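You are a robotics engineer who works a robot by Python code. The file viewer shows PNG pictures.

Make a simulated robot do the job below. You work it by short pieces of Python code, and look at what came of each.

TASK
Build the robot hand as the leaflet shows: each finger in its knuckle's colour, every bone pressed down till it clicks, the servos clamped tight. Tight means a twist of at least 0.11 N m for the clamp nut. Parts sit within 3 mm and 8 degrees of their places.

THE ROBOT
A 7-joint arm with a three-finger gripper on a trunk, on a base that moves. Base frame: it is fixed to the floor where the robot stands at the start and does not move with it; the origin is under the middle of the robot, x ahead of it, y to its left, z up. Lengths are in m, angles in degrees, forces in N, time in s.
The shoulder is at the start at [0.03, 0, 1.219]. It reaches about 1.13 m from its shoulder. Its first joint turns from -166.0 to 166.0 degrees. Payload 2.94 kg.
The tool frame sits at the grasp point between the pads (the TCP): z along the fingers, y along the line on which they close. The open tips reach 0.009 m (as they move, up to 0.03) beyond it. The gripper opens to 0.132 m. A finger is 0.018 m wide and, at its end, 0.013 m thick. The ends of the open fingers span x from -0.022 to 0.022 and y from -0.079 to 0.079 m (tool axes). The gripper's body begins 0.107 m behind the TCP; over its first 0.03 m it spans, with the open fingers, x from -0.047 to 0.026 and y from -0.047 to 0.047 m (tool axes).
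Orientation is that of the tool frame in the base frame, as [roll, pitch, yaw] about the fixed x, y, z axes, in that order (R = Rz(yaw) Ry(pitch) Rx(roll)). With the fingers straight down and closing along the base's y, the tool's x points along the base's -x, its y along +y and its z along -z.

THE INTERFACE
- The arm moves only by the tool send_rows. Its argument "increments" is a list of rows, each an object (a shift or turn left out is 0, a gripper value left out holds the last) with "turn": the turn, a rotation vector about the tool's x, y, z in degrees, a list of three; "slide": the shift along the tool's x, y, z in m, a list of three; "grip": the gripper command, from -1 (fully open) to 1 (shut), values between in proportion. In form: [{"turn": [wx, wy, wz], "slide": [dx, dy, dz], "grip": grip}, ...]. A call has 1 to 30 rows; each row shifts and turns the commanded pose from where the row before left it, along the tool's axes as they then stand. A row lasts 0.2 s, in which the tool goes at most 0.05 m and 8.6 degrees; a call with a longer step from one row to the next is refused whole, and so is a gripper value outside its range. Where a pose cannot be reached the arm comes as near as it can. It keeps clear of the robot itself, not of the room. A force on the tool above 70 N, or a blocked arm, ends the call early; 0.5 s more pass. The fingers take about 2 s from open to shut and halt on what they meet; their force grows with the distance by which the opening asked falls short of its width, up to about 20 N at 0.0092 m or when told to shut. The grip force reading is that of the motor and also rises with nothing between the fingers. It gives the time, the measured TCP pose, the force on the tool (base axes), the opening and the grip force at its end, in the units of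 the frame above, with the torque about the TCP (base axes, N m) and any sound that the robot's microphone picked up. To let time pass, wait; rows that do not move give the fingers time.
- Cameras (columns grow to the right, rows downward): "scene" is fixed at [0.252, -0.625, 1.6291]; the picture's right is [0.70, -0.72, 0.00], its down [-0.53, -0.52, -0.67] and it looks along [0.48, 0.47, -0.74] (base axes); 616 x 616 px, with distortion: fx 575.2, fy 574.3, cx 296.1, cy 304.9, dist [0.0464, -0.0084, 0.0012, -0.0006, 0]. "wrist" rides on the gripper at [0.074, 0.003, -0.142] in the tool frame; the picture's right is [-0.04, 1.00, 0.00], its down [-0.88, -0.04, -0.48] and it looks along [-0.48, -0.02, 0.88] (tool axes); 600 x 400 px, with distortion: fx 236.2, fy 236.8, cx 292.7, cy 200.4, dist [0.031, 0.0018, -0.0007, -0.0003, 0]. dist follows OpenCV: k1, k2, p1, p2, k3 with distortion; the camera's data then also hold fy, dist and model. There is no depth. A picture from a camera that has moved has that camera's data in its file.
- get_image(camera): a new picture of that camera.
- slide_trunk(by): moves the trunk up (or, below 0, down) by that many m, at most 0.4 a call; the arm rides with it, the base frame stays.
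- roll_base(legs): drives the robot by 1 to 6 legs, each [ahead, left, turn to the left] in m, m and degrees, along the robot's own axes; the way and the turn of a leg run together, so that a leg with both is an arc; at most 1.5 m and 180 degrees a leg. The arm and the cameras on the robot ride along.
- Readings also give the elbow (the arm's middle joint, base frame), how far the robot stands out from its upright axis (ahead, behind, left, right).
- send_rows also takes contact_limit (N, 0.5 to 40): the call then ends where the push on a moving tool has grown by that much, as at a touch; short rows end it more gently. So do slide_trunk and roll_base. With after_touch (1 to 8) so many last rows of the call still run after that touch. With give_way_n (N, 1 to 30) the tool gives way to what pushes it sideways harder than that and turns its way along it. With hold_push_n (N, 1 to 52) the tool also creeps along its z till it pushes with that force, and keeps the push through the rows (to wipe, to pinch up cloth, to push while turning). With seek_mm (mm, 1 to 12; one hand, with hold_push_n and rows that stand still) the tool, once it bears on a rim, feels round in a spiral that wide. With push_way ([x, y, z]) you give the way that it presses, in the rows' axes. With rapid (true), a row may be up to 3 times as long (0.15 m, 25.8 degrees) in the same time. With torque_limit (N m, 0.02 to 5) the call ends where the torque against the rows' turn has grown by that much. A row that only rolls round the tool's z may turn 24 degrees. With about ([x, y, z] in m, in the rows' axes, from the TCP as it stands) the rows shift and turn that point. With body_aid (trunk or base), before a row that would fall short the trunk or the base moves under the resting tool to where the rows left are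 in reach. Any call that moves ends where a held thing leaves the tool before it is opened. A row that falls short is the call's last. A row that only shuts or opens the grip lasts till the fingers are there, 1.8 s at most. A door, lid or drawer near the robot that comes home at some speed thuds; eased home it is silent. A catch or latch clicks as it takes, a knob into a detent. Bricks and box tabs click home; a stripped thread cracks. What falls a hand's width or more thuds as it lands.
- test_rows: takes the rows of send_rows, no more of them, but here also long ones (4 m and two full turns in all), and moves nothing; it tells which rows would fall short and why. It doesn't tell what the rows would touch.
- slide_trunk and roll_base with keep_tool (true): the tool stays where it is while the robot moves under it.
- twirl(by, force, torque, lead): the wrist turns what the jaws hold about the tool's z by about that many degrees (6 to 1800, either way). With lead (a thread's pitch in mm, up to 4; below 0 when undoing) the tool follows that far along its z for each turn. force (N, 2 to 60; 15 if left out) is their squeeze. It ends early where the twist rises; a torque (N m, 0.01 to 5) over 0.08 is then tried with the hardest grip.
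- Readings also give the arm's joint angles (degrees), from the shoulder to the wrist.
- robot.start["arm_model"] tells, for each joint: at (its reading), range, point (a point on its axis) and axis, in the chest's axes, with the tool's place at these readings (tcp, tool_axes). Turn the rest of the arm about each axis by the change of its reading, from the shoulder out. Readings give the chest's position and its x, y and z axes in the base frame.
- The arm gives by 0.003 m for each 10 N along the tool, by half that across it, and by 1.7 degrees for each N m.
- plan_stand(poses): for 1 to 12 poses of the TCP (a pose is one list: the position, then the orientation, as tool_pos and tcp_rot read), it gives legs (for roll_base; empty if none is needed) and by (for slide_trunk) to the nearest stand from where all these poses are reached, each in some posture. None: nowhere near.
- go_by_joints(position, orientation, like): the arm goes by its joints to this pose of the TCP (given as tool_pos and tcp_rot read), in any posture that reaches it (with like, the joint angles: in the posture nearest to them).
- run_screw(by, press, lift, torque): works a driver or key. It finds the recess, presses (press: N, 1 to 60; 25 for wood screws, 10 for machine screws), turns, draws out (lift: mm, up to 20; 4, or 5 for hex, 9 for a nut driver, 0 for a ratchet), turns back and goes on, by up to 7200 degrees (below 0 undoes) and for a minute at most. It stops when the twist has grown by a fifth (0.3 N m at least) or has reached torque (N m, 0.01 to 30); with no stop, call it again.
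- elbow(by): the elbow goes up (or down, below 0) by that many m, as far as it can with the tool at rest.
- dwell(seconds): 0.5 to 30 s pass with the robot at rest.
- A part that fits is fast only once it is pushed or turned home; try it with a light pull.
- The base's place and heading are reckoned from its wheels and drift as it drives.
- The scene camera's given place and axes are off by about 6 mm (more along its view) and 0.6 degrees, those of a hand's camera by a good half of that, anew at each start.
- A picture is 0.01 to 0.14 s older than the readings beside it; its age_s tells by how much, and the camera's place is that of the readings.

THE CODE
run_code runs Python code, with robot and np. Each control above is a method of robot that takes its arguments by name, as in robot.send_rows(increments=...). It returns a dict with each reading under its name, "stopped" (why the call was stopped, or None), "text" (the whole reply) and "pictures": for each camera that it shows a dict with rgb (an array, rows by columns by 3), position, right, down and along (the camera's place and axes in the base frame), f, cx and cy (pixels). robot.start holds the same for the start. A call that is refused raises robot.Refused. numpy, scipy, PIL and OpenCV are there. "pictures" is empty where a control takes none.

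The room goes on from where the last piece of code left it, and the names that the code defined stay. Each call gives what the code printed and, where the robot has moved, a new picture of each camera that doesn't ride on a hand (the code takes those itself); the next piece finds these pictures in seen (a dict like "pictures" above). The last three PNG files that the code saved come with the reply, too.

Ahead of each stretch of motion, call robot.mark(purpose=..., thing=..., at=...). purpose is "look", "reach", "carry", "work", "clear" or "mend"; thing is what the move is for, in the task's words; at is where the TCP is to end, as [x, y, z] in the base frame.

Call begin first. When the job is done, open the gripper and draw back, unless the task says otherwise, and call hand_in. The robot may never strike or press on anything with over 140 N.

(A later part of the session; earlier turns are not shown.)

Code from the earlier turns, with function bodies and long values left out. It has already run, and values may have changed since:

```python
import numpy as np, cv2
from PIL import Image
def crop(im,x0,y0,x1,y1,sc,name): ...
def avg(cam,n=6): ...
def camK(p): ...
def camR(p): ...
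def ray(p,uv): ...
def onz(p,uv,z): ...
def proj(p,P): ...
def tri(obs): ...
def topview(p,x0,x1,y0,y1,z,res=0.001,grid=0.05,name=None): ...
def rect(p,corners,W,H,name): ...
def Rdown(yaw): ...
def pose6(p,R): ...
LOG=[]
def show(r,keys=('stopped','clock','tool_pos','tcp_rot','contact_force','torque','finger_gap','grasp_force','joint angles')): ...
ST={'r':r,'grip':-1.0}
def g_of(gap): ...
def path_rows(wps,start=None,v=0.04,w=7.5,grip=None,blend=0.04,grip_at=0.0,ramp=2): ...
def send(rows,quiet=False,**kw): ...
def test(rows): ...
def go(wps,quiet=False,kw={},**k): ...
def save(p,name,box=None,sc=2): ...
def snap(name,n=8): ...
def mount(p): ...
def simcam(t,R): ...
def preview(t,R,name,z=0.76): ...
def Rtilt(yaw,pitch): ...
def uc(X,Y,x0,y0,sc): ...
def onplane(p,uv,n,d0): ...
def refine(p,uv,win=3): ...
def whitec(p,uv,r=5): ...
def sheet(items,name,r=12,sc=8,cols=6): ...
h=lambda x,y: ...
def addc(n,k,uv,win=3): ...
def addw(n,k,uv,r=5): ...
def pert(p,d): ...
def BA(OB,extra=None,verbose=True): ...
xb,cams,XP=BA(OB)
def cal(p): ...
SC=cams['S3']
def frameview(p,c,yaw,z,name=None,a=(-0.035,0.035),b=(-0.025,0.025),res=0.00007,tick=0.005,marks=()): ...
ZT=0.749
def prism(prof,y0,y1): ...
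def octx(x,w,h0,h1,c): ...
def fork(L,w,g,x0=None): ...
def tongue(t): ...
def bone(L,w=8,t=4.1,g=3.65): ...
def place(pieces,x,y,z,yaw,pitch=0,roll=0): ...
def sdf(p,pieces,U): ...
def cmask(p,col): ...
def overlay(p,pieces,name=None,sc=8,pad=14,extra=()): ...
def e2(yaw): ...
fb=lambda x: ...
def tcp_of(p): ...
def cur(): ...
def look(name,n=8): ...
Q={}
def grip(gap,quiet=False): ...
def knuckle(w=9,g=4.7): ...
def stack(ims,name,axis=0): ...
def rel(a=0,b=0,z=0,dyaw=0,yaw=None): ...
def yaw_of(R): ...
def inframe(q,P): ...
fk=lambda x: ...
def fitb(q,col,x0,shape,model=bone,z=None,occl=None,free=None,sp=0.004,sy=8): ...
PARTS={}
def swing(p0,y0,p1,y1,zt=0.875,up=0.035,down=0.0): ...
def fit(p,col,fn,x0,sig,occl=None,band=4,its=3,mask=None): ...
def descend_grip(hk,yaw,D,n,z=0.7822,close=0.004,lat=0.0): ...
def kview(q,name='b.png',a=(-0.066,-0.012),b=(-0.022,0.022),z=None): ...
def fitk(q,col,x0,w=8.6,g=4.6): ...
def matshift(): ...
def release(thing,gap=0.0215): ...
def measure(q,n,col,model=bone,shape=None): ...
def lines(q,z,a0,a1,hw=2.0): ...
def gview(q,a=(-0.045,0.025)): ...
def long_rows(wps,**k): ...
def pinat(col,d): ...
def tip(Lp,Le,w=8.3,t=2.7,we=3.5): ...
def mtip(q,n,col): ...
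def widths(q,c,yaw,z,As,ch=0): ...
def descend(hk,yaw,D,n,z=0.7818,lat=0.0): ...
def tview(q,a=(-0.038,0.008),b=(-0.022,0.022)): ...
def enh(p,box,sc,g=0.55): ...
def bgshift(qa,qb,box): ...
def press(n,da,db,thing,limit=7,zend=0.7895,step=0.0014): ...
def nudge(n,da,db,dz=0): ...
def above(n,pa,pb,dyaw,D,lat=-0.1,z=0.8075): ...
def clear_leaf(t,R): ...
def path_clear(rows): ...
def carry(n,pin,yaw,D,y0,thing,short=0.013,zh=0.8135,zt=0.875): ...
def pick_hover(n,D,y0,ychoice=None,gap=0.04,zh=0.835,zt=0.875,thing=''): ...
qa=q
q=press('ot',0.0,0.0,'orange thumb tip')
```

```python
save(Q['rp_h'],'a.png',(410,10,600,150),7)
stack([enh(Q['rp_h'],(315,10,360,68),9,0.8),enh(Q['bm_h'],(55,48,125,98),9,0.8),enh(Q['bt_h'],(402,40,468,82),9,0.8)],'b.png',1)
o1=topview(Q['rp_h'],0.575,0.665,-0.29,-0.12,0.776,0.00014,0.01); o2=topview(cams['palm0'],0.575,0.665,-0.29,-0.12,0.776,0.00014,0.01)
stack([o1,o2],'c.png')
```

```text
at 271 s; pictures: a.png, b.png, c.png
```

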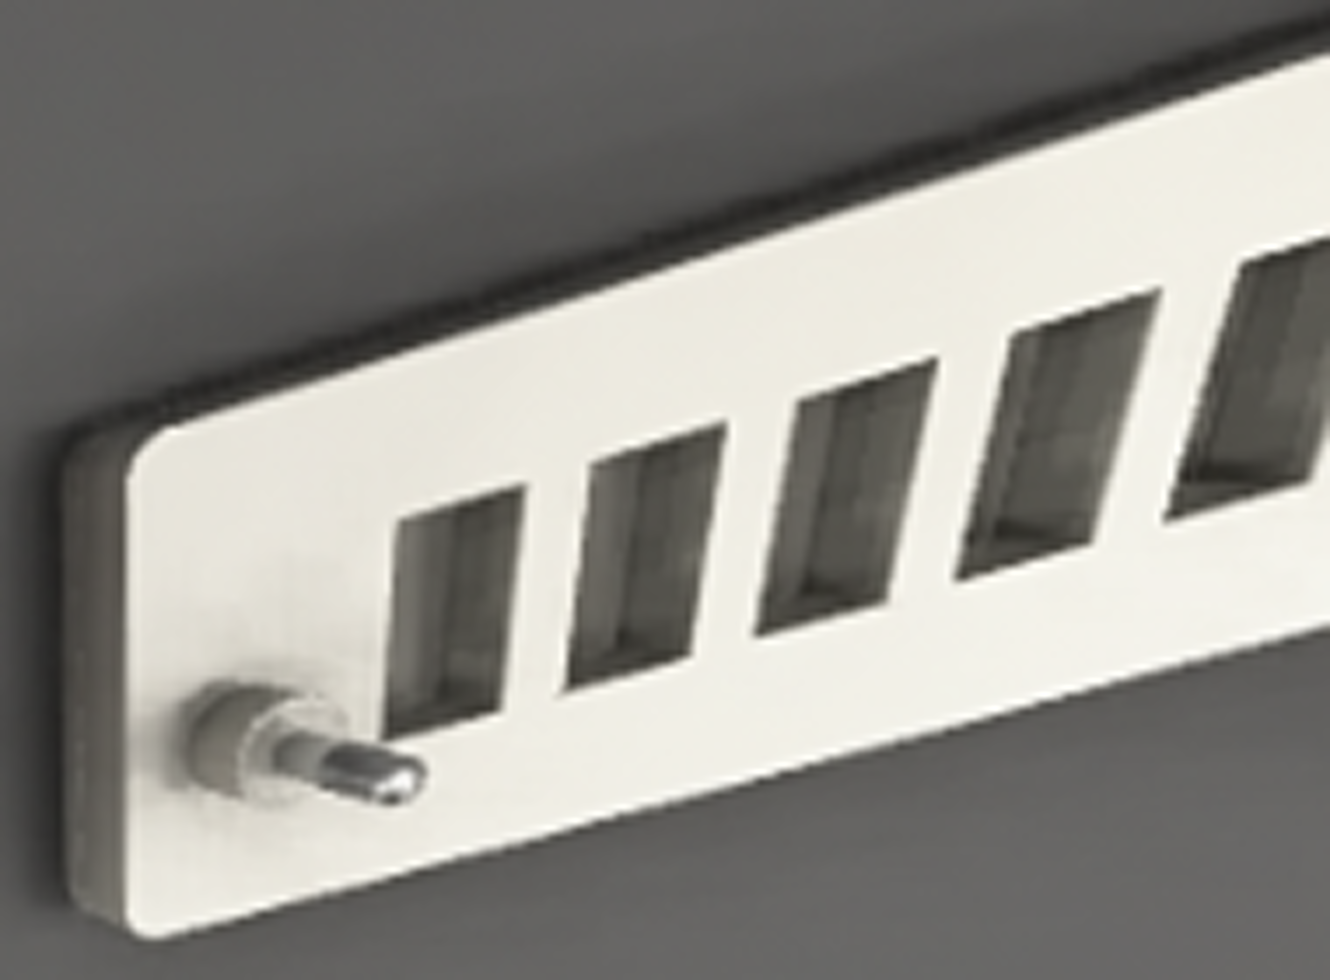

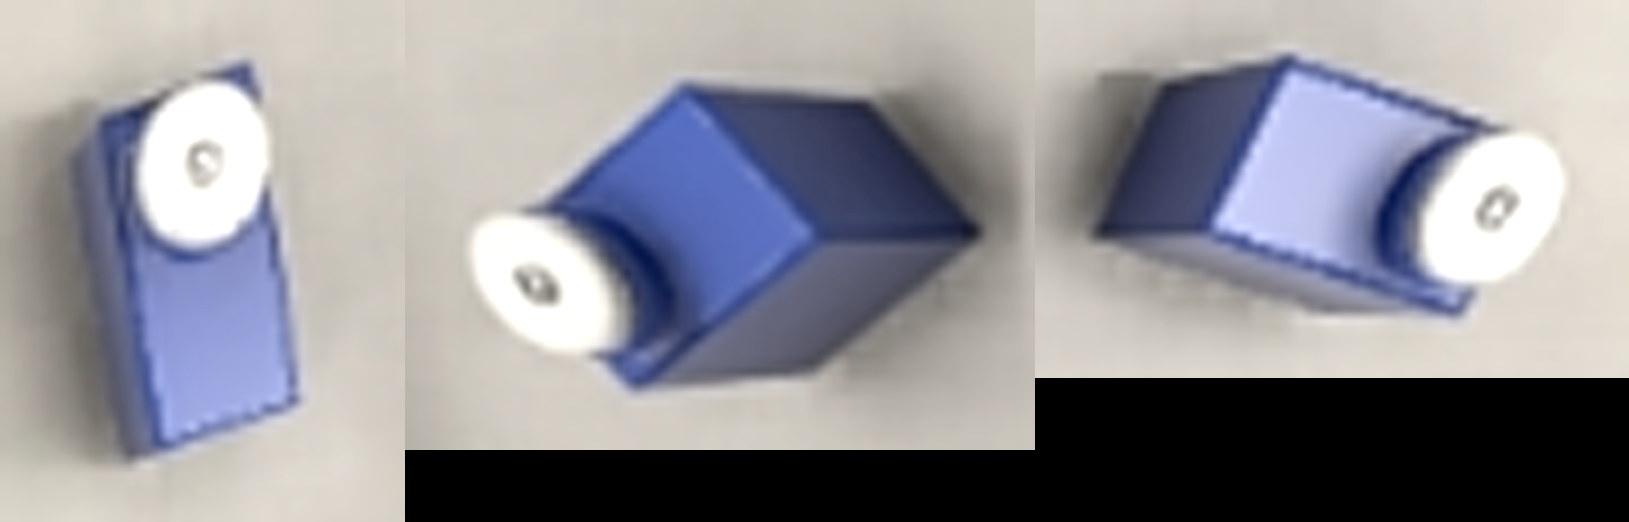

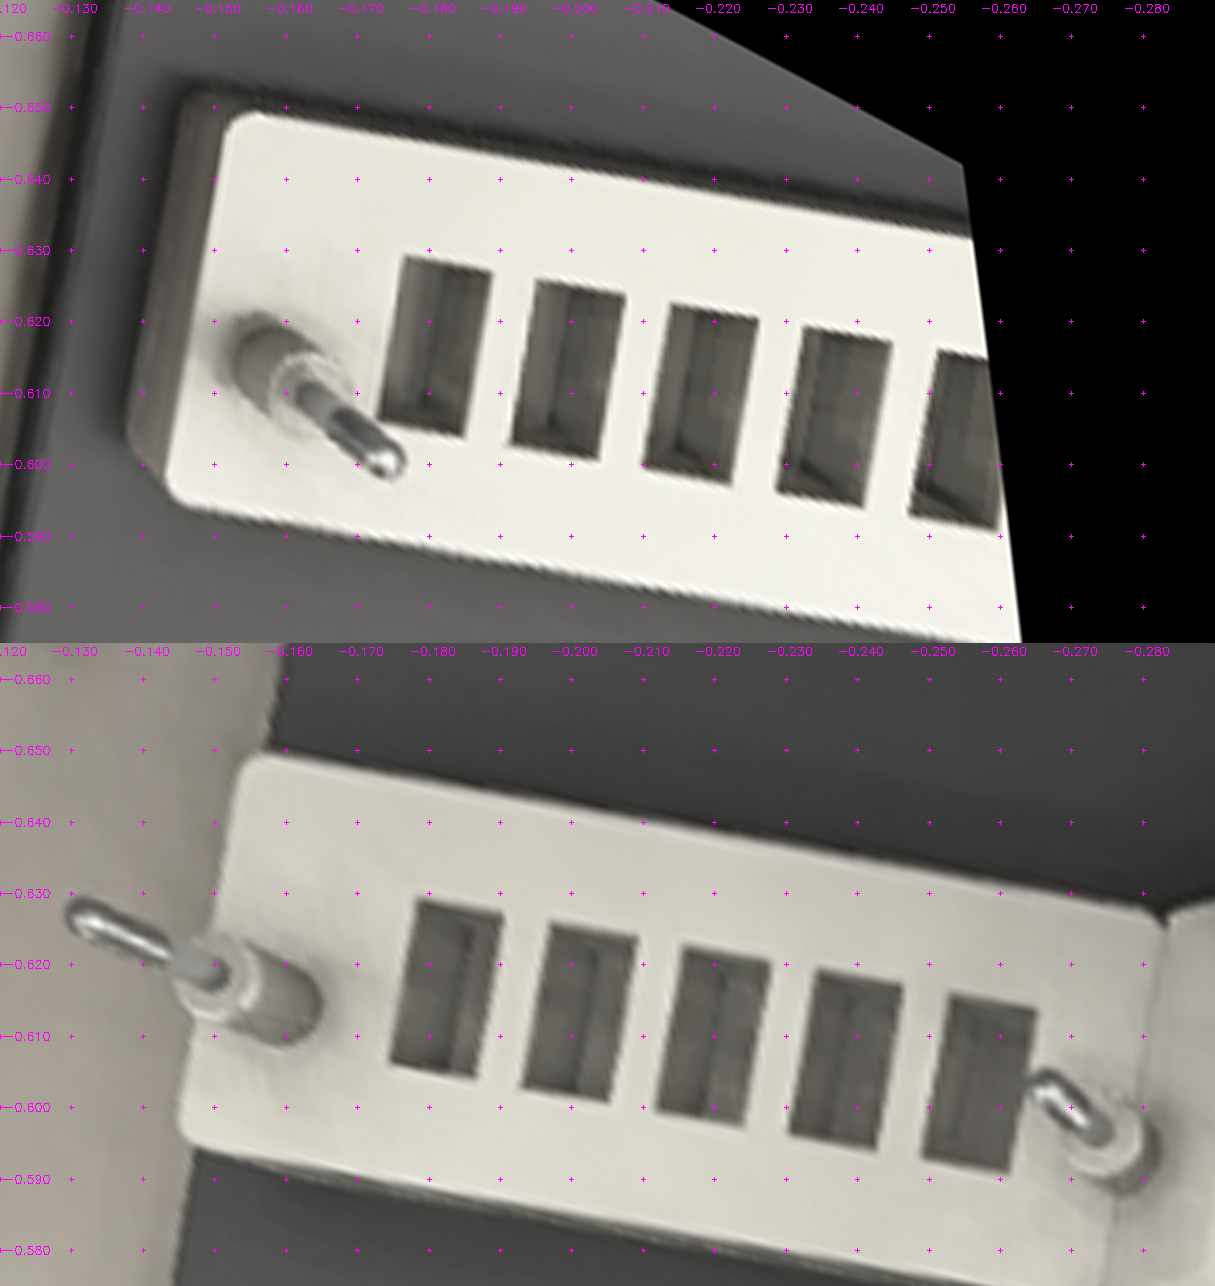

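```python
def viaplane(q,xy,z=0.776): return (q,proj(q,np.r_[xy,z]))
qa,qb=Q['rp_h'],cams['palm0']
for n,a,b in (('tip',(0.6003,-0.1743),(0.627,-0.1315)),('boss',(0.6098,-0.1635),(0.6185,-0.1503)),('pocket1 corner',(0.6293,-0.1765),(0.6293,-0.1782)),('p4 corner',(0.5938,-0.2408),(0.5938,-0.2426))):
    print(n,tri([viaplane(qa,a),viaplane(qb,b)]))
# servo: corners of s3 in two views
qa,qb=Q['bm_h'],Q['bt_h']
A=lambda X,Y: uc(X-405,Y,55,48,9); B=lambda X,Y: uc(X-1035,Y,402,40,9)
print('horn',tri([(qa,A(538,286)),(qb,B(1497,208))]))
for n,a,b in (('top',A(685,84),B(1210,235)),('top',A(815,238),B(1290,55)),('bot',A(868,101),B(1095,235)),('bot',A(980,234),B(1168,87))):
    print(n,tri([(qa,a),(qb,b)]))
print(onz(qa,[A(868,101),A(980,234),A(812,372)],ZT)); print(onz(qb,[B(1095,235),B(1168,87),B(1320,312)],ZT))
def servo(L=23,W=12.2,H=22,hx=5.7):
    bx=np.array([[x,y,z] for x in (-L/2,L/2) for y in (-W/2,W/2) for z in (0,H)],float)
    return [bx,np.array([[hx+5.6*np.cos(a),5.6*np.sin(a),z] for a in np.arange(12)*np.pi/6 for z in (H,H+6)])]
def smask(q):
    a=q['rgb'].astype(float); g=a.mean(2); bl=np.clip(((a[...,2]-a[...,0])+9)/22,0,1)
    from scipy import ndimage as ni
    wh=np.clip((a.min(2)-np.median(a.min(2))-22)/15,0,1)*ni.binary_dilation(bl>0.8,iterations=12)
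    M=np.maximum(bl,wh); return np.maximum(M,ni.binary_erosion(ni.binary_fill_holes(M>0.5)).astype(float))
def fits(q,x0,free=False,z=None,sp=0.004,sy=10):
    z=ZT if z is None else z; M=smask(q)
    x,rms,_=fit(q,None,lambda x: place(servo(),x[0],x[1],z,x[2]),x0[:3],[sp,sp,sy],mask=M)
    if free: x,rms,_=fit(q,None,lambda x: place(servo(*x[3:]),x[0],x[1],z,x[2]),list(x)+[23,12.2,22,5.7],[0.002,0.002,3,1,1,1,1],mask=M,its=1,band=3)
    return x,rms,place(servo(*x[3:]),x[0],x[1],z,x[2])
ov=[]
for n,x0,ks in (('s1',(0.700,-0.099,-25),['rp_h','rt_h']),('s2',(0.543,-0.061,-112),['gm_h']),('s3',(0.763,-0.484,-160),['bm_h','bt_h']),('s4',(0.84,-0.284,-160),['bt_h','rt_h'])):
    for k in ks:
        x,rms,ps=fits(Q[k],x0,True); print(n,k,x,round(rms,3)); ov.append(overlay(Q[k],ps,sc=4,pad=5)); PARTS.setdefault(n,x)
stack(ov,'a.png',1)
save(SC,'b.png',(385,272,417,300),20)
print(onz(SC,[uc(352,89,330,265,5)],0.777))
```

```text
tip (array([ 0.614 , -0.1588,  0.804 ]), [array([ 0.31, -0.88]), array([ 0.7 , -0.69])])
boss (array([ 0.6142, -0.1588,  0.7856]), [array([ 0.18, -0.55]), array([ 0.41, -0.44])])
pocket1 corner (array([ 0.6294, -0.1773,  0.7751]), [array([ 0.26, -0.64]), array([ 0.32, -0.43])])
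p4 corner (array([ 0.5937, -0.2419,  0.775 ]), [array([ 0.42, -0.68]), array([ 0.28, -0.49])])
horn (array([ 0.7575, -0.486 ,  0.7773]), [array([-0.16,  0.16]), array([-0.28,  0.01])])
top (array([ 0.7689, -0.4722,  0.7698]), [array([-0.41,  0.47]), array([-0.69,  0.03])])
top (array([ 0.7755, -0.4822,  0.7707]), [array([-0.06,  0.07]), array([-0.11,  0.01])])
bot (array([ 0.7693, -0.4723,  0.7493]), [array([-0.15,  0.19]), array([-0.27,  0.01])])
bot (array([ 0.7746, -0.4823,  0.7487]), [array([-0.25,  0.3 ]), array([-0.47,  0.03])])
[[ 0.7693 -0.4721  0.749 ]
 [ 0.7751 -0.482   0.749 ]
 [ 0.7559 -0.4936  0.749 ]]
[[ 0.7691 -0.4725  0.749 ]
 [ 0.7745 -0.4824  0.749 ]
 [ 0.7498 -0.4838  0.749 ]]
s1 rp_h [  0.7015  -0.1002 -30.5594  25.7947  28.6544  22.2975   9.0801] 0.153
s1 rt_h [ 0.6978 -0.0996 -9.7936 24.4317 12.7062 21.1657  5.5869] 0.116
s2 gm_h [  0.5415  -0.0643 -68.4955  24.6744  17.1973  28.7668   7.7809] 0.143
s3 bm_h [   0.7588   -0.4811 -150.1978   29.2812   18.9424   16.5166    4.6584] 0.217
s3 bt_h [   0.7624   -0.4814 -213.4795   24.5105   12.3725   34.0156    8.3262] 0.349
s4 bt_h [   0.84     -0.2836 -151.4376   23.7685   12.7987   21.6676    5.9198] 0.136
s4 rt_h [   0.8393   -0.2845 -155.0023   24.1768   11.9463   23.1132    5.4611] 0.151
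[ 0.9907 -0.2101  0.777 ]
at 271 s; pictures: b.png
```

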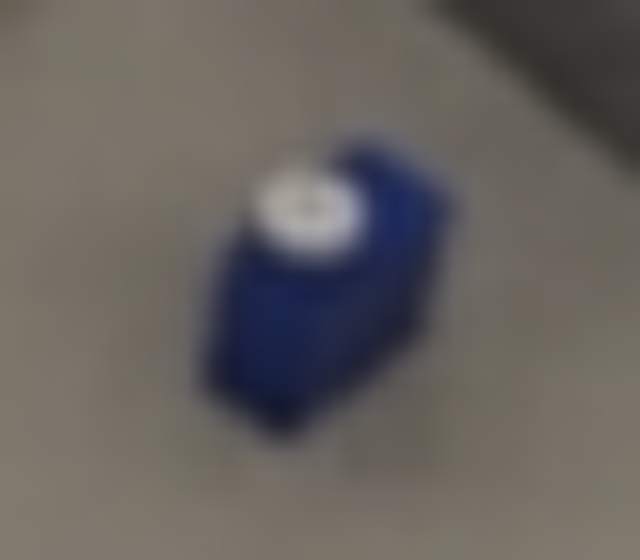

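```python
nw=np.array([0.983,-0.185,0]); nw/=np.linalg.norm(nw); tw=np.array([-nw[1],nw[0],0])
def wallimg(q,d,s,z):
    P=nw*d+tw*s[...,None]+np.array([0,0,1.])*z[...,None]; uv=proj(q,P).astype(np.float32)
    g=cv2.cvtColor(q['rgb'],cv2.COLOR_RGB2GRAY).astype(np.float32); ok=(uv[...,0]>400)&(uv[...,0]<595)&(uv[...,1]>4)&(uv[...,1]<290)&(uv[...,0]-uv[...,1]*0.0>430)
    return cv2.remap(g,uv[...,0],uv[...,1],cv2.INTER_LINEAR,borderMode=cv2.BORDER_REPLICATE),ok
qa,qb=Q['bm_h'],Q['bm_c']
ga=cv2.cvtColor(qa['rgb'],cv2.COLOR_RGB2GRAY).astype(np.float32); gb=cv2.cvtColor(qb['rgb'],cv2.COLOR_RGB2GRAY).astype(np.float32)
hp=lambda g:(cv2.GaussianBlur(g,(0,0),2.5)-cv2.GaussianBlur(g,(0,0),9))/cv2.GaussianBlur(g,(0,0),9)
ha,hb=hp(ga),hp(gb)
u,v=np.meshgrid(np.arange(450,520,2),np.arange(20,260,2)); U=np.c_[u.ravel(),v.ravel()].astype(float); dr=ray(qa,U)
out=[]
for d in np.arange(1.066,1.2,0.006):
    P=qa['position']+dr*((d-qa['position']@nw)/(dr@nw))[:,None]; w=proj(qb,P); ok=(w[:,0]<590)&(w[:,1]<280)&(w[:,1]>5)
    a=ha[U[ok,1].astype(int),U[ok,0].astype(int)]; b=cv2.remap(hb,w[ok,0].astype(np.float32)[None],w[ok,1].astype(np.float32)[None],cv2.INTER_LINEAR)[0]
    out.append((round(d,3),round(float(np.corrcoef(a,b)[0,1]),2),int(ok.sum())))
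print(out)
Image.fromarray(np.hstack([np.clip(128+6000*ha,0,255),np.clip(128+6000*hb,0,255)]).astype(np.uint8)).save('a.png')
frameview(Q['rm_k'] if False else Q['op_k'],(0.61,-0.275),-100.1,0.775,'b.png',a=(-0.04,0.04),b=(-0.04,0.04),res=0.0001);
```

```text
[(np.float64(1.066), 0.2, 729), (np.float64(1.072), 0.23, 986), (np.float64(1.078), 0.34, 1234), (np.float64(1.084), 0.4, 1469), (np.float64(1.09), 0.41, 1698), (np.float64(1.096), 0.4, 1913), (np.float64(1.102), 0.37, 2122), (np.float64(1.108), 0.35, 2323), (np.float64(1.114), 0.32, 2500), (np.float64(1.12), 0.29, 2700), (np.float64(1.126), 0.28, 2845), (np.float64(1.132), 0.26, 3056), (np.float64(1.138), 0.24, 3185), (np.float64(1.144), 0.21, 3311), (np.float64(1.15), 0.18, 3437), (np.float64(1.156), 0.17, 3468), (np.float64(1.162), 0.15, 3497), (np.float64(1.168), 0.15, 3525), (np.float64(1.174), 0.15, 3550), (np.float64(1.18), 0.14, 3575), (np.float64(1.186), 0.13, 3597), (np.float64(1.192), 0.13, 3618), (np.float64(1.198), 0.13, 3638)]
at 271 s; pictures: a.png, b.png
```

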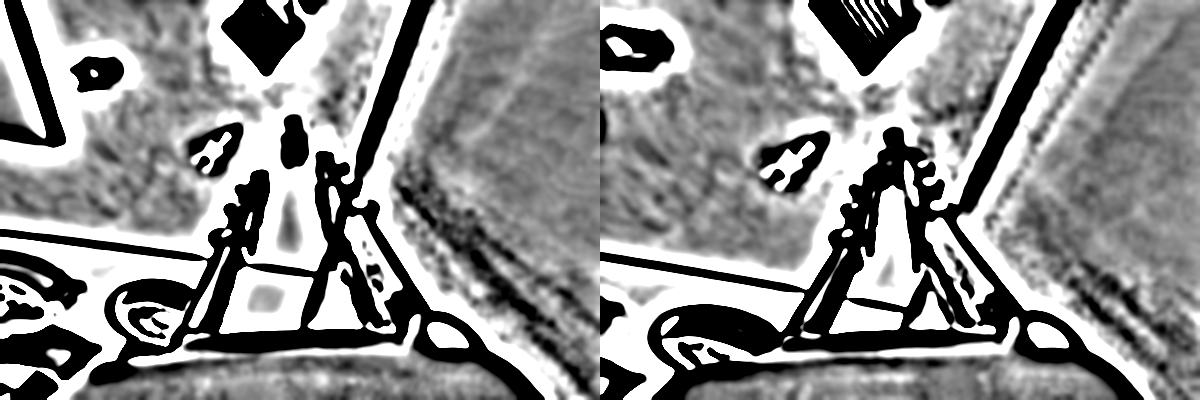

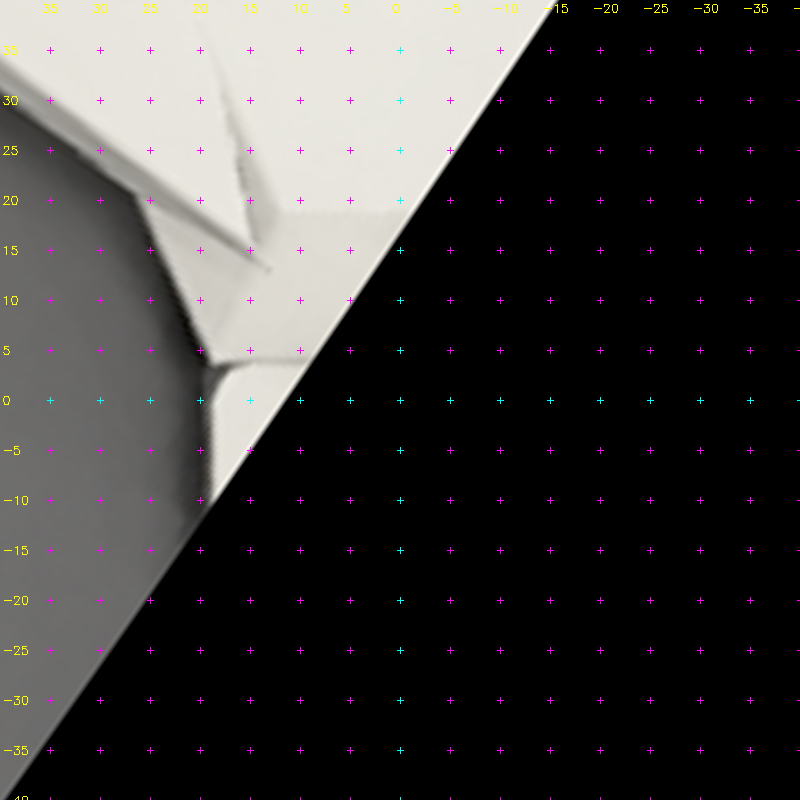

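```python
SV={'s1':(0.699,-0.0998,-17),'s2':(0.543,-0.0615,-110),'s3':(0.7626,-0.4829,-149.5),'s4':(0.8397,-0.284,-153),'s5':(0.9965,-0.2105,175)}
OFF=0.0095; ZS=ZT+0.0215
def servo_hover(n,yw,y0,zt=0.88,zh=0.835,go_=True):
    PARTS[n]=np.array([SV[n][0],SV[n][1],yw])
    q=pick_hover(n,-OFF,y0,thing='servo',zt=zt,gap=0.040,zh=zh)
    frameview(q,SV[n][:2],yw,ZS,'b.png',a=(-0.022,0.016),b=(-0.02,0.02),res=0.00005); return q
release('orange thumb tip',0.023)
q=servo_hover('s3',120.5,-43.2,zt=0.87)
```

```text
released 0.0231 [-0.1, -0.4, -0.4] [0.7115, -0.3879, 0.7941]
leaflet clearance (np.float64(0.2525), 0)
None [0.7681, -0.4914, 0.8342] [-180.0, -0.4, -59.7] [37.6, 33.9, 28.1, 70.8, 0.0, 46.5, -157.9] rows 23 {} err [ 0.7 -0.3 -0.8]
at 277 s; pictures: scene, b.png
```

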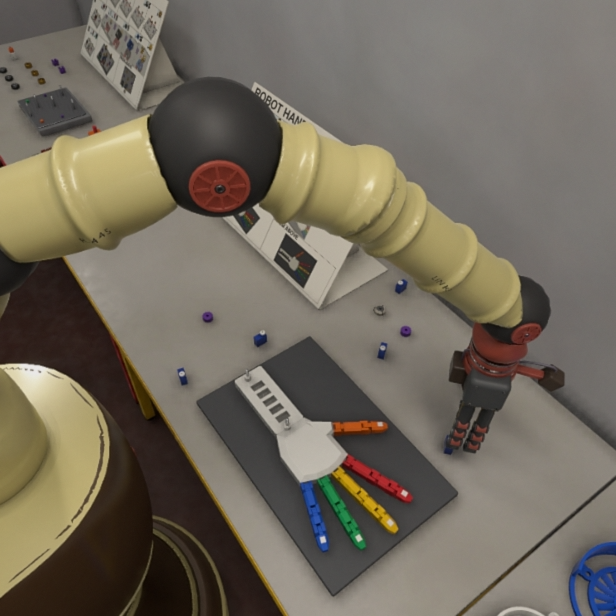

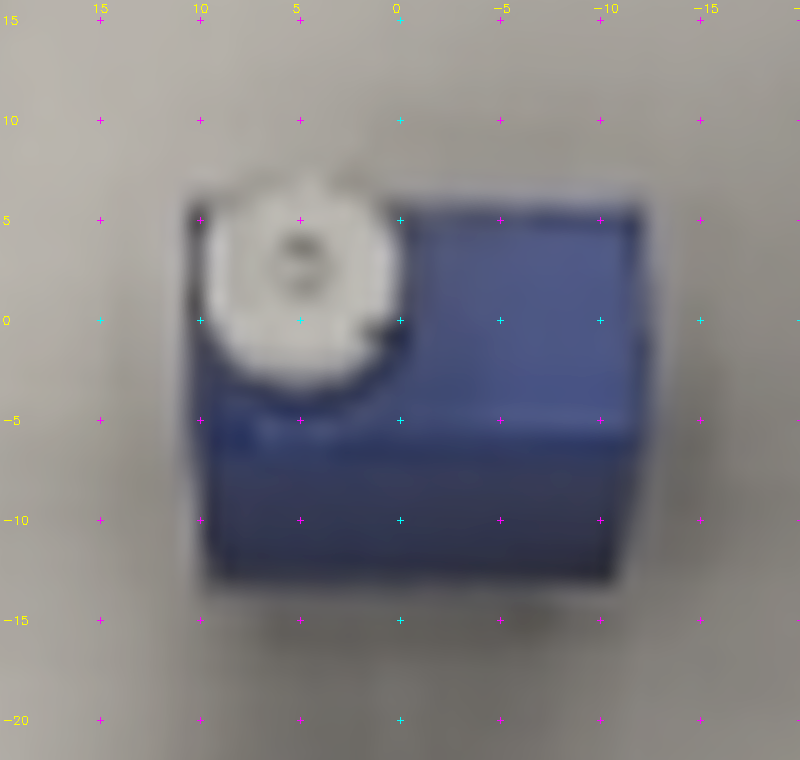

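```python
def servo_grip(n,yw0,a,b,dy,z=0.792):
    c=np.array(SV[n][:2])+(e2(yw0)*a+e2(yw0+90)*b)/1000; yw=yw0+dy
    q=descend_grip(c,yw,-OFF,n,z=z,close=0.010); t,R=q['tcp']
    frameview(q,t,yaw_of(R),ZS,'b.png',a=(-0.012,0.024),b=(-0.02,0.02),res=0.00005); return q,yw
q,yaw=servo_grip('s3',120.5,0,-0.8,0.4); save(q,'a.png',(240,130,350,230),8)
```

```text
{'stopped': None, 'clock': 279.0, 'tool_pos': [0.7668, -0.4896, 0.7911], 'tcp_rot': [179.9, 0.1, -58.9], 'contact_force': [0.3, -0.9, -0.1], 'torque': [0.0, 0.01, 0.0], 'finger_gap': 0.0229, 'grasp_force': 19.6, 'joint angles': [37.5, 37.5, 29.1, 69.3, 0.1, 44.0, -158.6]}
  | mean force: [0.03, -0.15, -0.19] | joints allow a turn about the tool's z of: [330.0, -10.0]
[-0.8 -0.2  0. ]
at 279 s; pictures: scene, b.png, a.png
```

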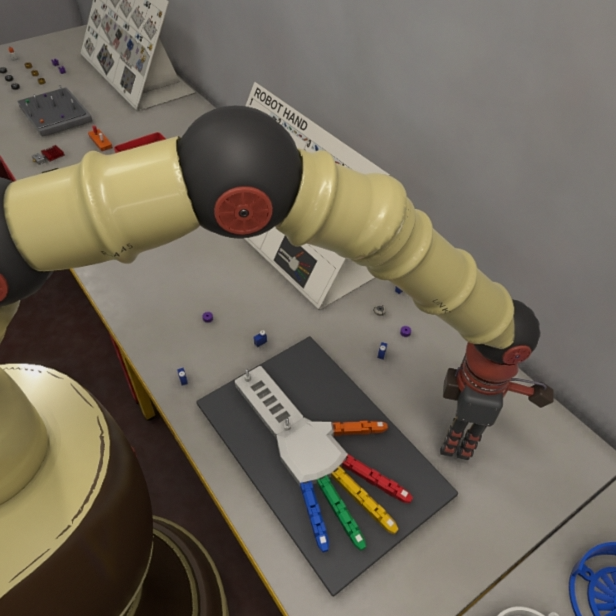

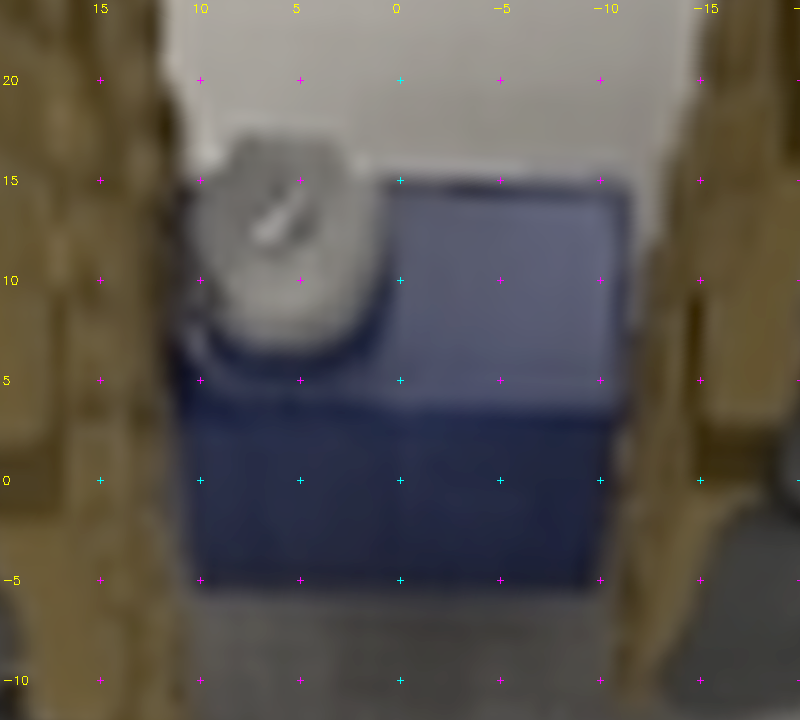

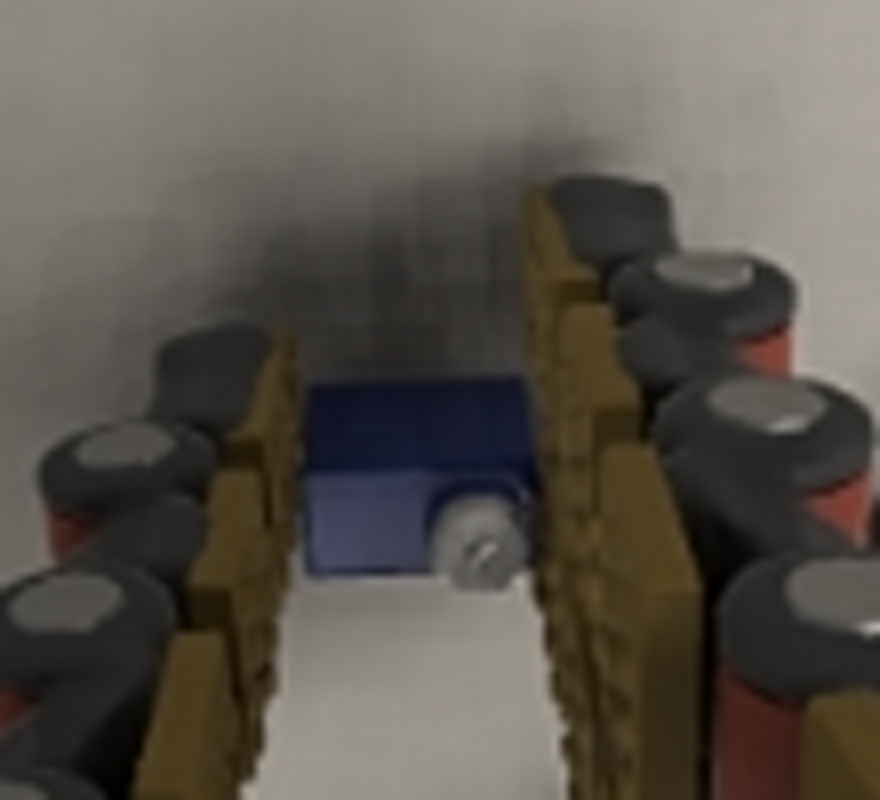

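```python
PK={i:np.array([0.6167,-0.1815])+(i-1)*np.array([-0.00333,-0.01875]) for i in range(1,6)}; YP=-100.1; ZF=0.775
def servo_carry(n,i,off,y0,zt=0.88,zh=0.825):
    hov=np.r_[PK[i]-e2(YP)*off,zh]; t,R=cur()
    wps=swing(t,y0,hov,YP,zt=zt,down=0.04,up=0.045)
    rows,kw=long_rows(wps); pc=path_clear(rows); print('leaflet clearance',pc); assert pc[0]>0.012
    robot.mark(purpose='carry',thing='servo',at=[float(hov[0]),float(hov[1]),0.8075])
    r=send(rows+[{}]*min(2,30-len(rows)),True,**kw); print(r['stopped'],r['tool_pos'],r['tcp_rot'],r['finger_gap'],r['joint angles'],'rows',len(rows),kw,'err',np.round((cur()[0]-hov)*1000,1))
    q=look(n+'_k'); pview(q); return q
def pview(q,a=(-0.042,0.012)):
    t,R=q['tcp']; print(t,yaw_of(R)); frameview(q,t,yaw_of(R),ZF,'b.png',a=a,b=(-0.018,0.018),res=0.00005)
q=servo_carry('s3',5,0.0092,yaw); save(q,'a.png',(220,60,370,240),6)
```

```text
leaflet clearance (np.float64(0.2258), 29)
None [0.6055, -0.2451, 0.825] [-179.9, 0.1, 79.8] 0.0229 [24.2, 2.7, 43.4, 109.2, 0.2, 24.5, 76.0] rows 30 {'rapid': True} err [0.5 2.3 0. ]
[ 0.6054 -0.2461  0.8249] -100.31735920701229
at 287 s; pictures: scene, b.png, a.png
```

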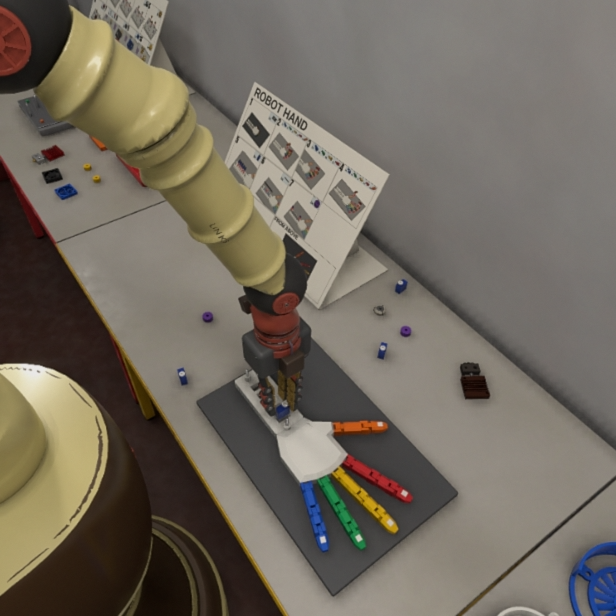

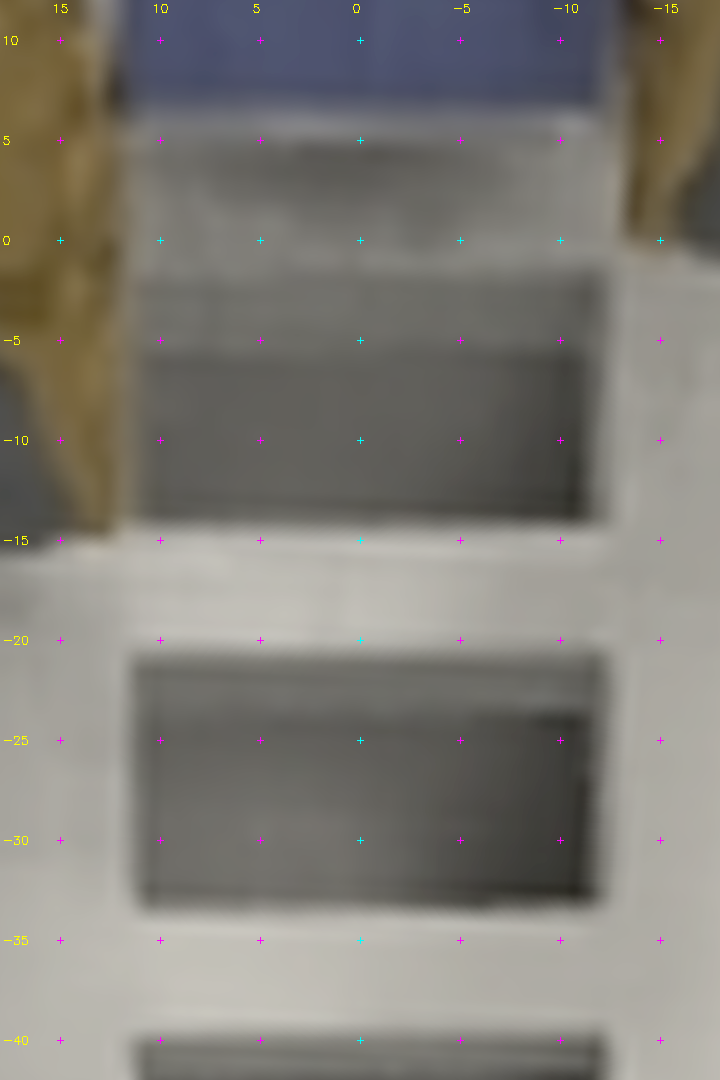

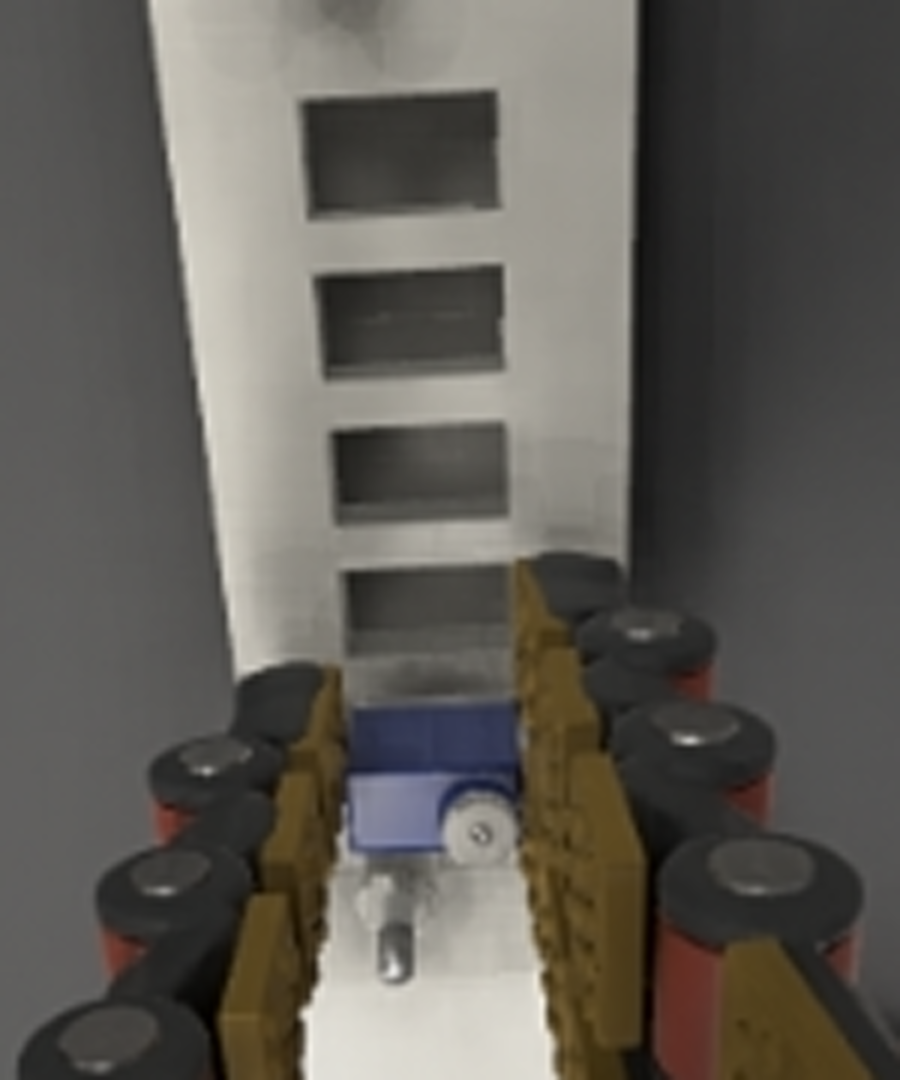

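```python
def sabove(n,pa,pb,off,lat=0.0,dy=0.0,z=0.8195):
    q=above(n,pa,pb,dy,-off,lat=lat,z=z); pview(q,a=(-0.036,0.010)); return q
q=sabove('s3',11.1,-0.5,0.0092)
```

```text
None [0.6044, -0.2471, 0.8194] [-180.0, 0.1, 79.8] [0.3, 1.0, 0.0]
err [ 0.5 -0.3 -0.8]
[ 0.6051 -0.2482  0.8187] -100.25354552092534
at 288 s; pictures: scene, b.png
```

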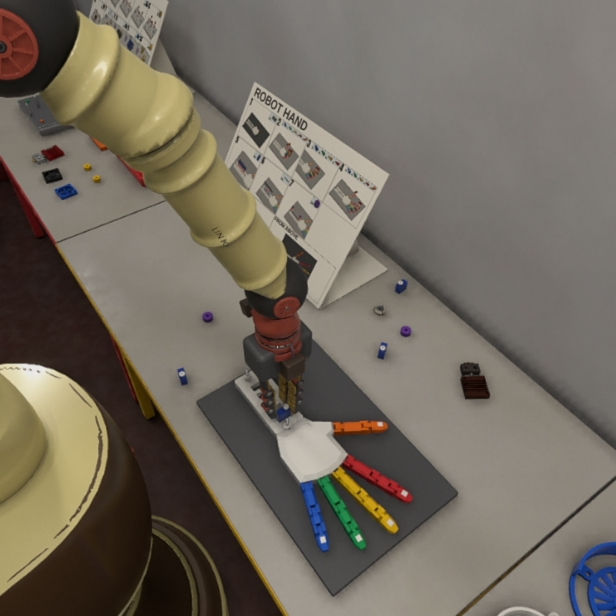

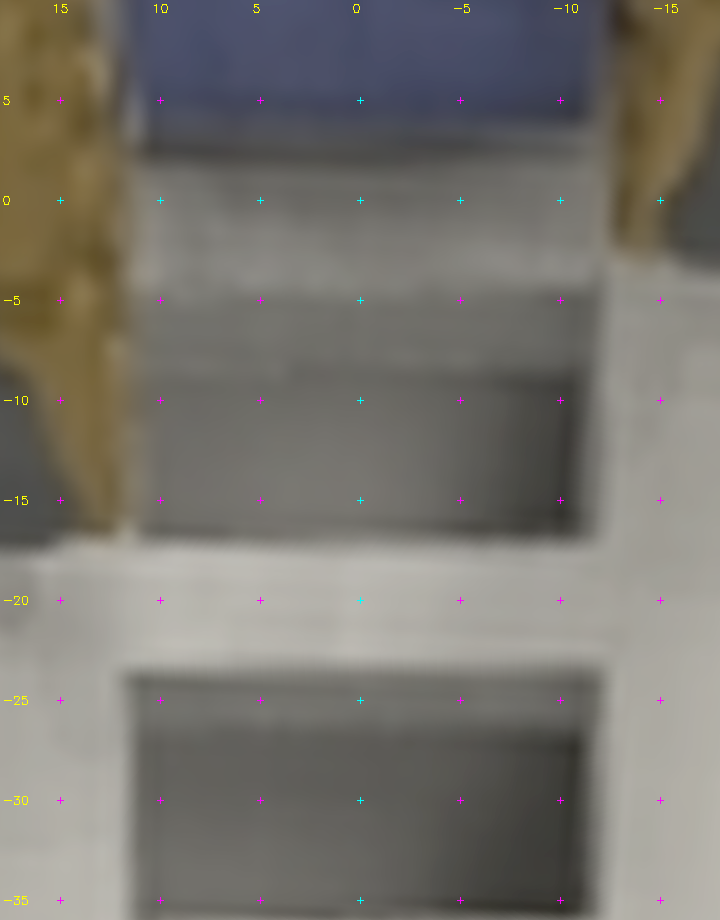

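```python
def sinsert(n,da,db,limit=4,zend=0.8025,step=0.0016):
    t,R=cur(); k=int(np.ceil((t[2]-0.0003-zend)/step))
    rows=[{'slide':[-da/1000,db/1000,0]},{'slide':[0,0,0.0003]}]+[{'slide':[0,0,step]}]*k
    r=send(rows,contact_limit=limit,quiet=True)
    print(r['stopped'] and r['stopped'][:18],r['tool_pos'],r['tcp_rot'],r['contact_force'],r['torque'],r['finger_gap'],[l for l in r['text'].split('\n') if 'heard' in l])
    q=look(n+'_p'); pview(q,a=(-0.025,0.025)); return q
q=sinsert('s3',-0.8,0.0)
```

```text
stopped in row 11: [0.6058, -0.2474, 0.8081] [-180.0, 0.1, 79.8] [0.6, -0.9, 0.3] [0.01, -0.05, 0.03] 0.0229 []
[ 0.6055 -0.2476  0.808 ] -100.25029299237544
at 290 s; pictures: scene, b.png
```

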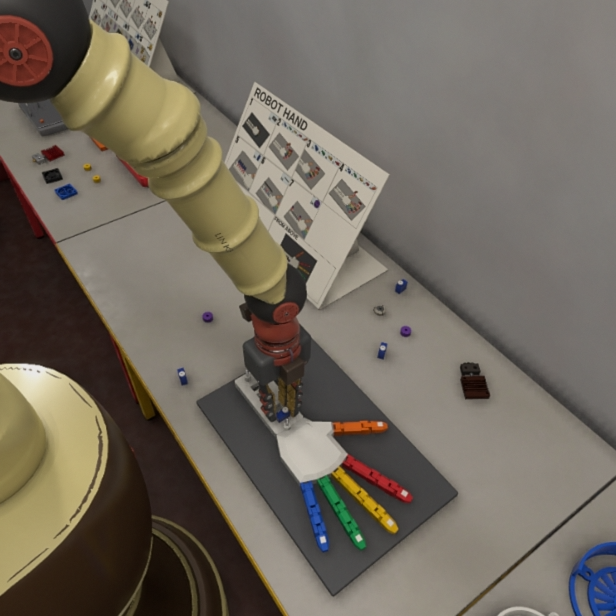

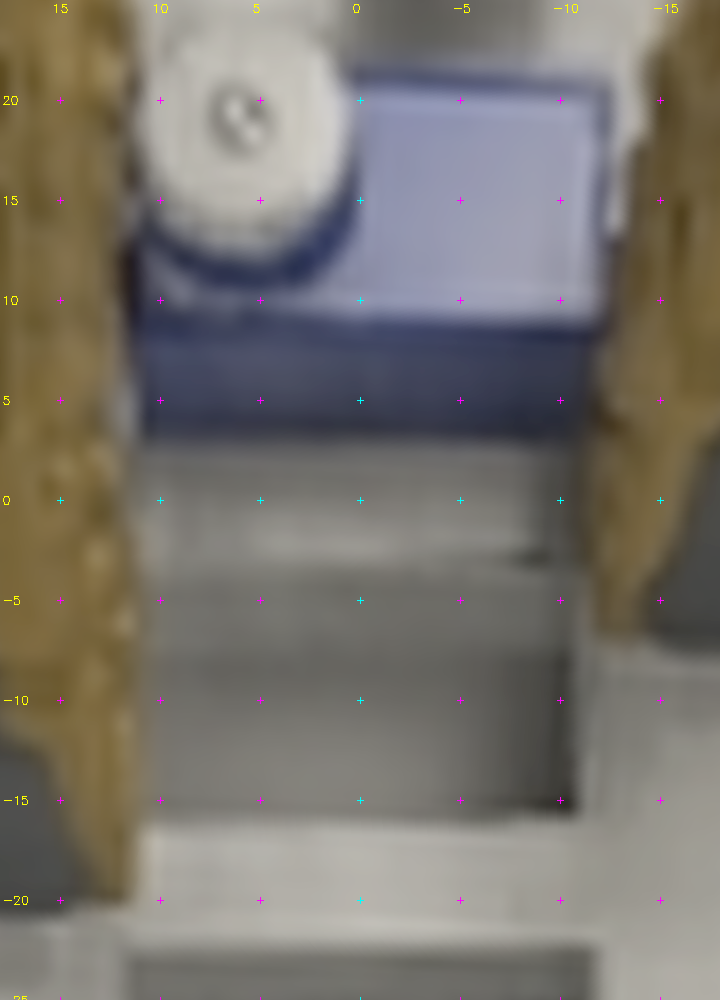

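```python
release('servo',0.029)
q=servo_hover('s4',117,-100.2,zt=0.885)
```

```text
released 0.0292 [-0.8, 0.2, -0.5] [0.6034, -0.2472, 0.8077]
leaflet clearance (np.float64(0.1179), 29)
None [0.8456, -0.2926, 0.837] [-179.7, -0.1, -62.7] [19.4, 29.9, 30.2, 75.1, 0.3, 44.1, -136.8] rows 30 {} err [ 1.6 -0.1  2. ]
at 298 s; pictures: scene, b.png
```

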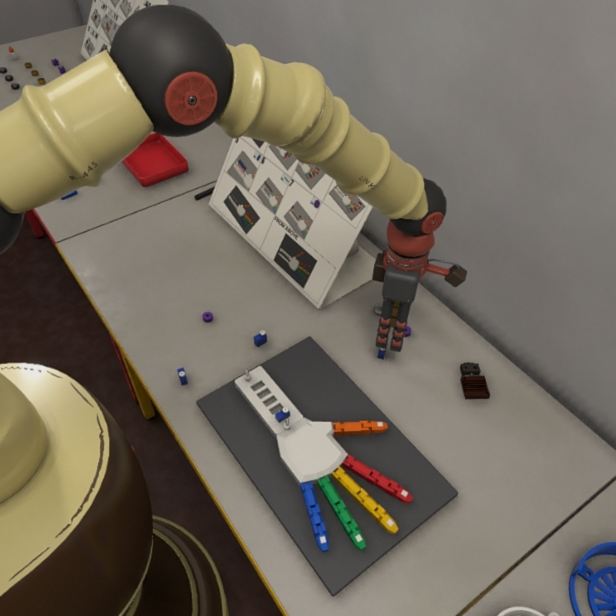

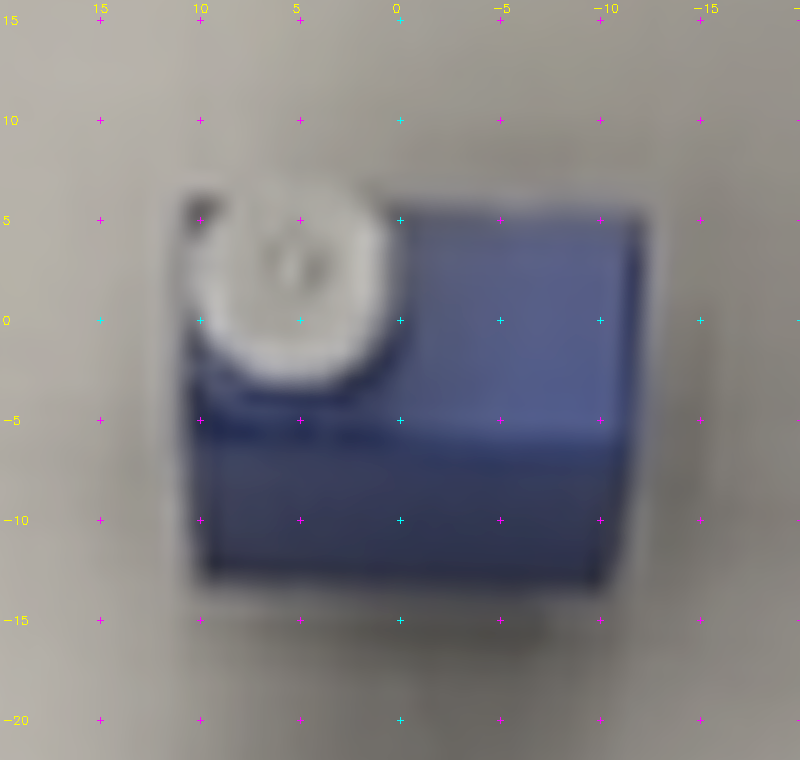

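```python
OFF=0.0103
q,yaw=servo_grip('s4',117,0,-0.6,-1.3)
```

```text
{'stopped': None, 'clock': 300.0, 'tool_pos': [0.8436, -0.2924, 0.7916], 'tcp_rot': [-179.8, 0.1, -64.4], 'contact_force': [0.0, 0.1, 0.3], 'torque': [-0.02, 0.02, 0.0], 'finger_gap': 0.0228, 'grasp_force': 20.0, 'joint angles': [19.4, 33.6, 31.5, 73.7, 0.5, 41.0, -135.4]}
  | mean force: [0.03, 0.1, 0.08] | joints allow a turn about the tool's z of: [300.0, -30.0]
[-1.2  0.5 -0.7]
at 300 s; pictures: scene, b.png
```

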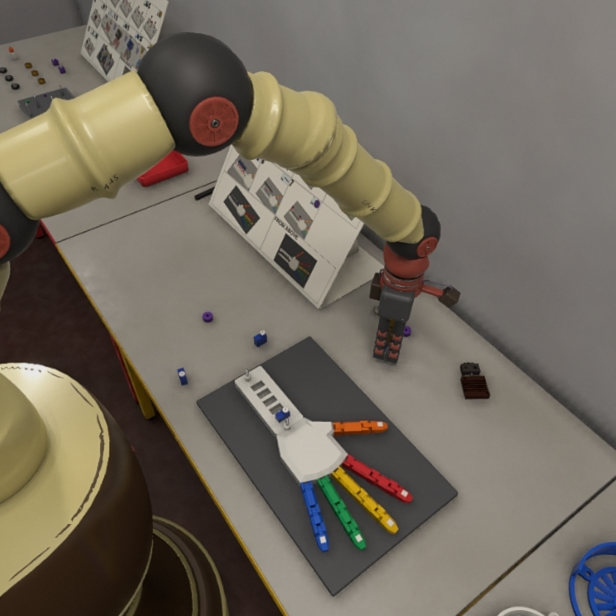

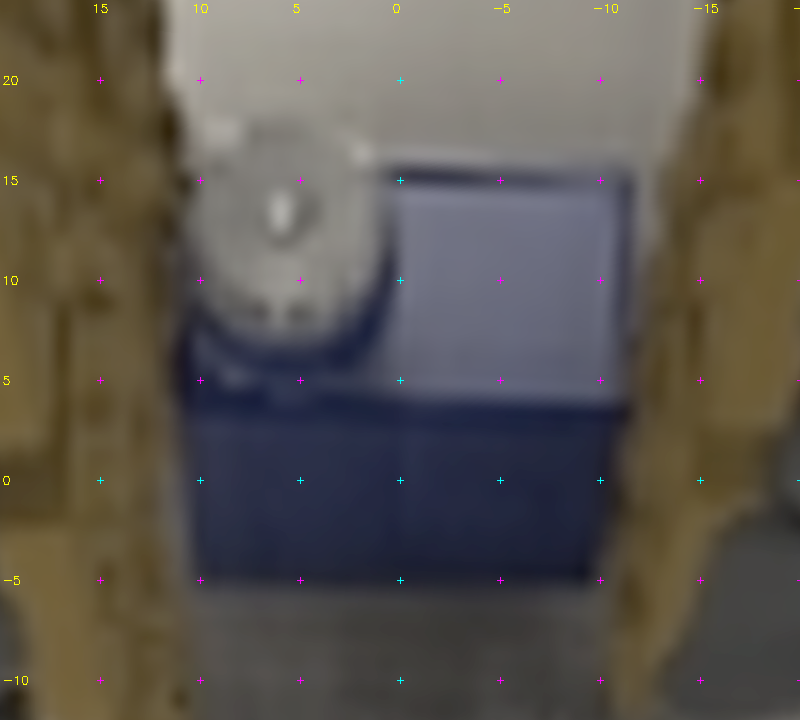

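```python
off=0.0096
q=servo_carry('s4',4,off+0.0005,yaw,zt=0.885,zh=0.826)
```

```text
leaflet clearance (np.float64(0.1149), 0)
None [0.609, -0.2278, 0.8261] [180.0, 0.4, 79.8] 0.0228 [21.4, 1.6, 43.9, 109.7, -0.7, 24.5, 79.5] rows 30 {} err [0.5 0.  0.1]
[ 0.6095 -0.2272  0.8267] -100.2180149881922
at 307 s; pictures: scene, b.png
```

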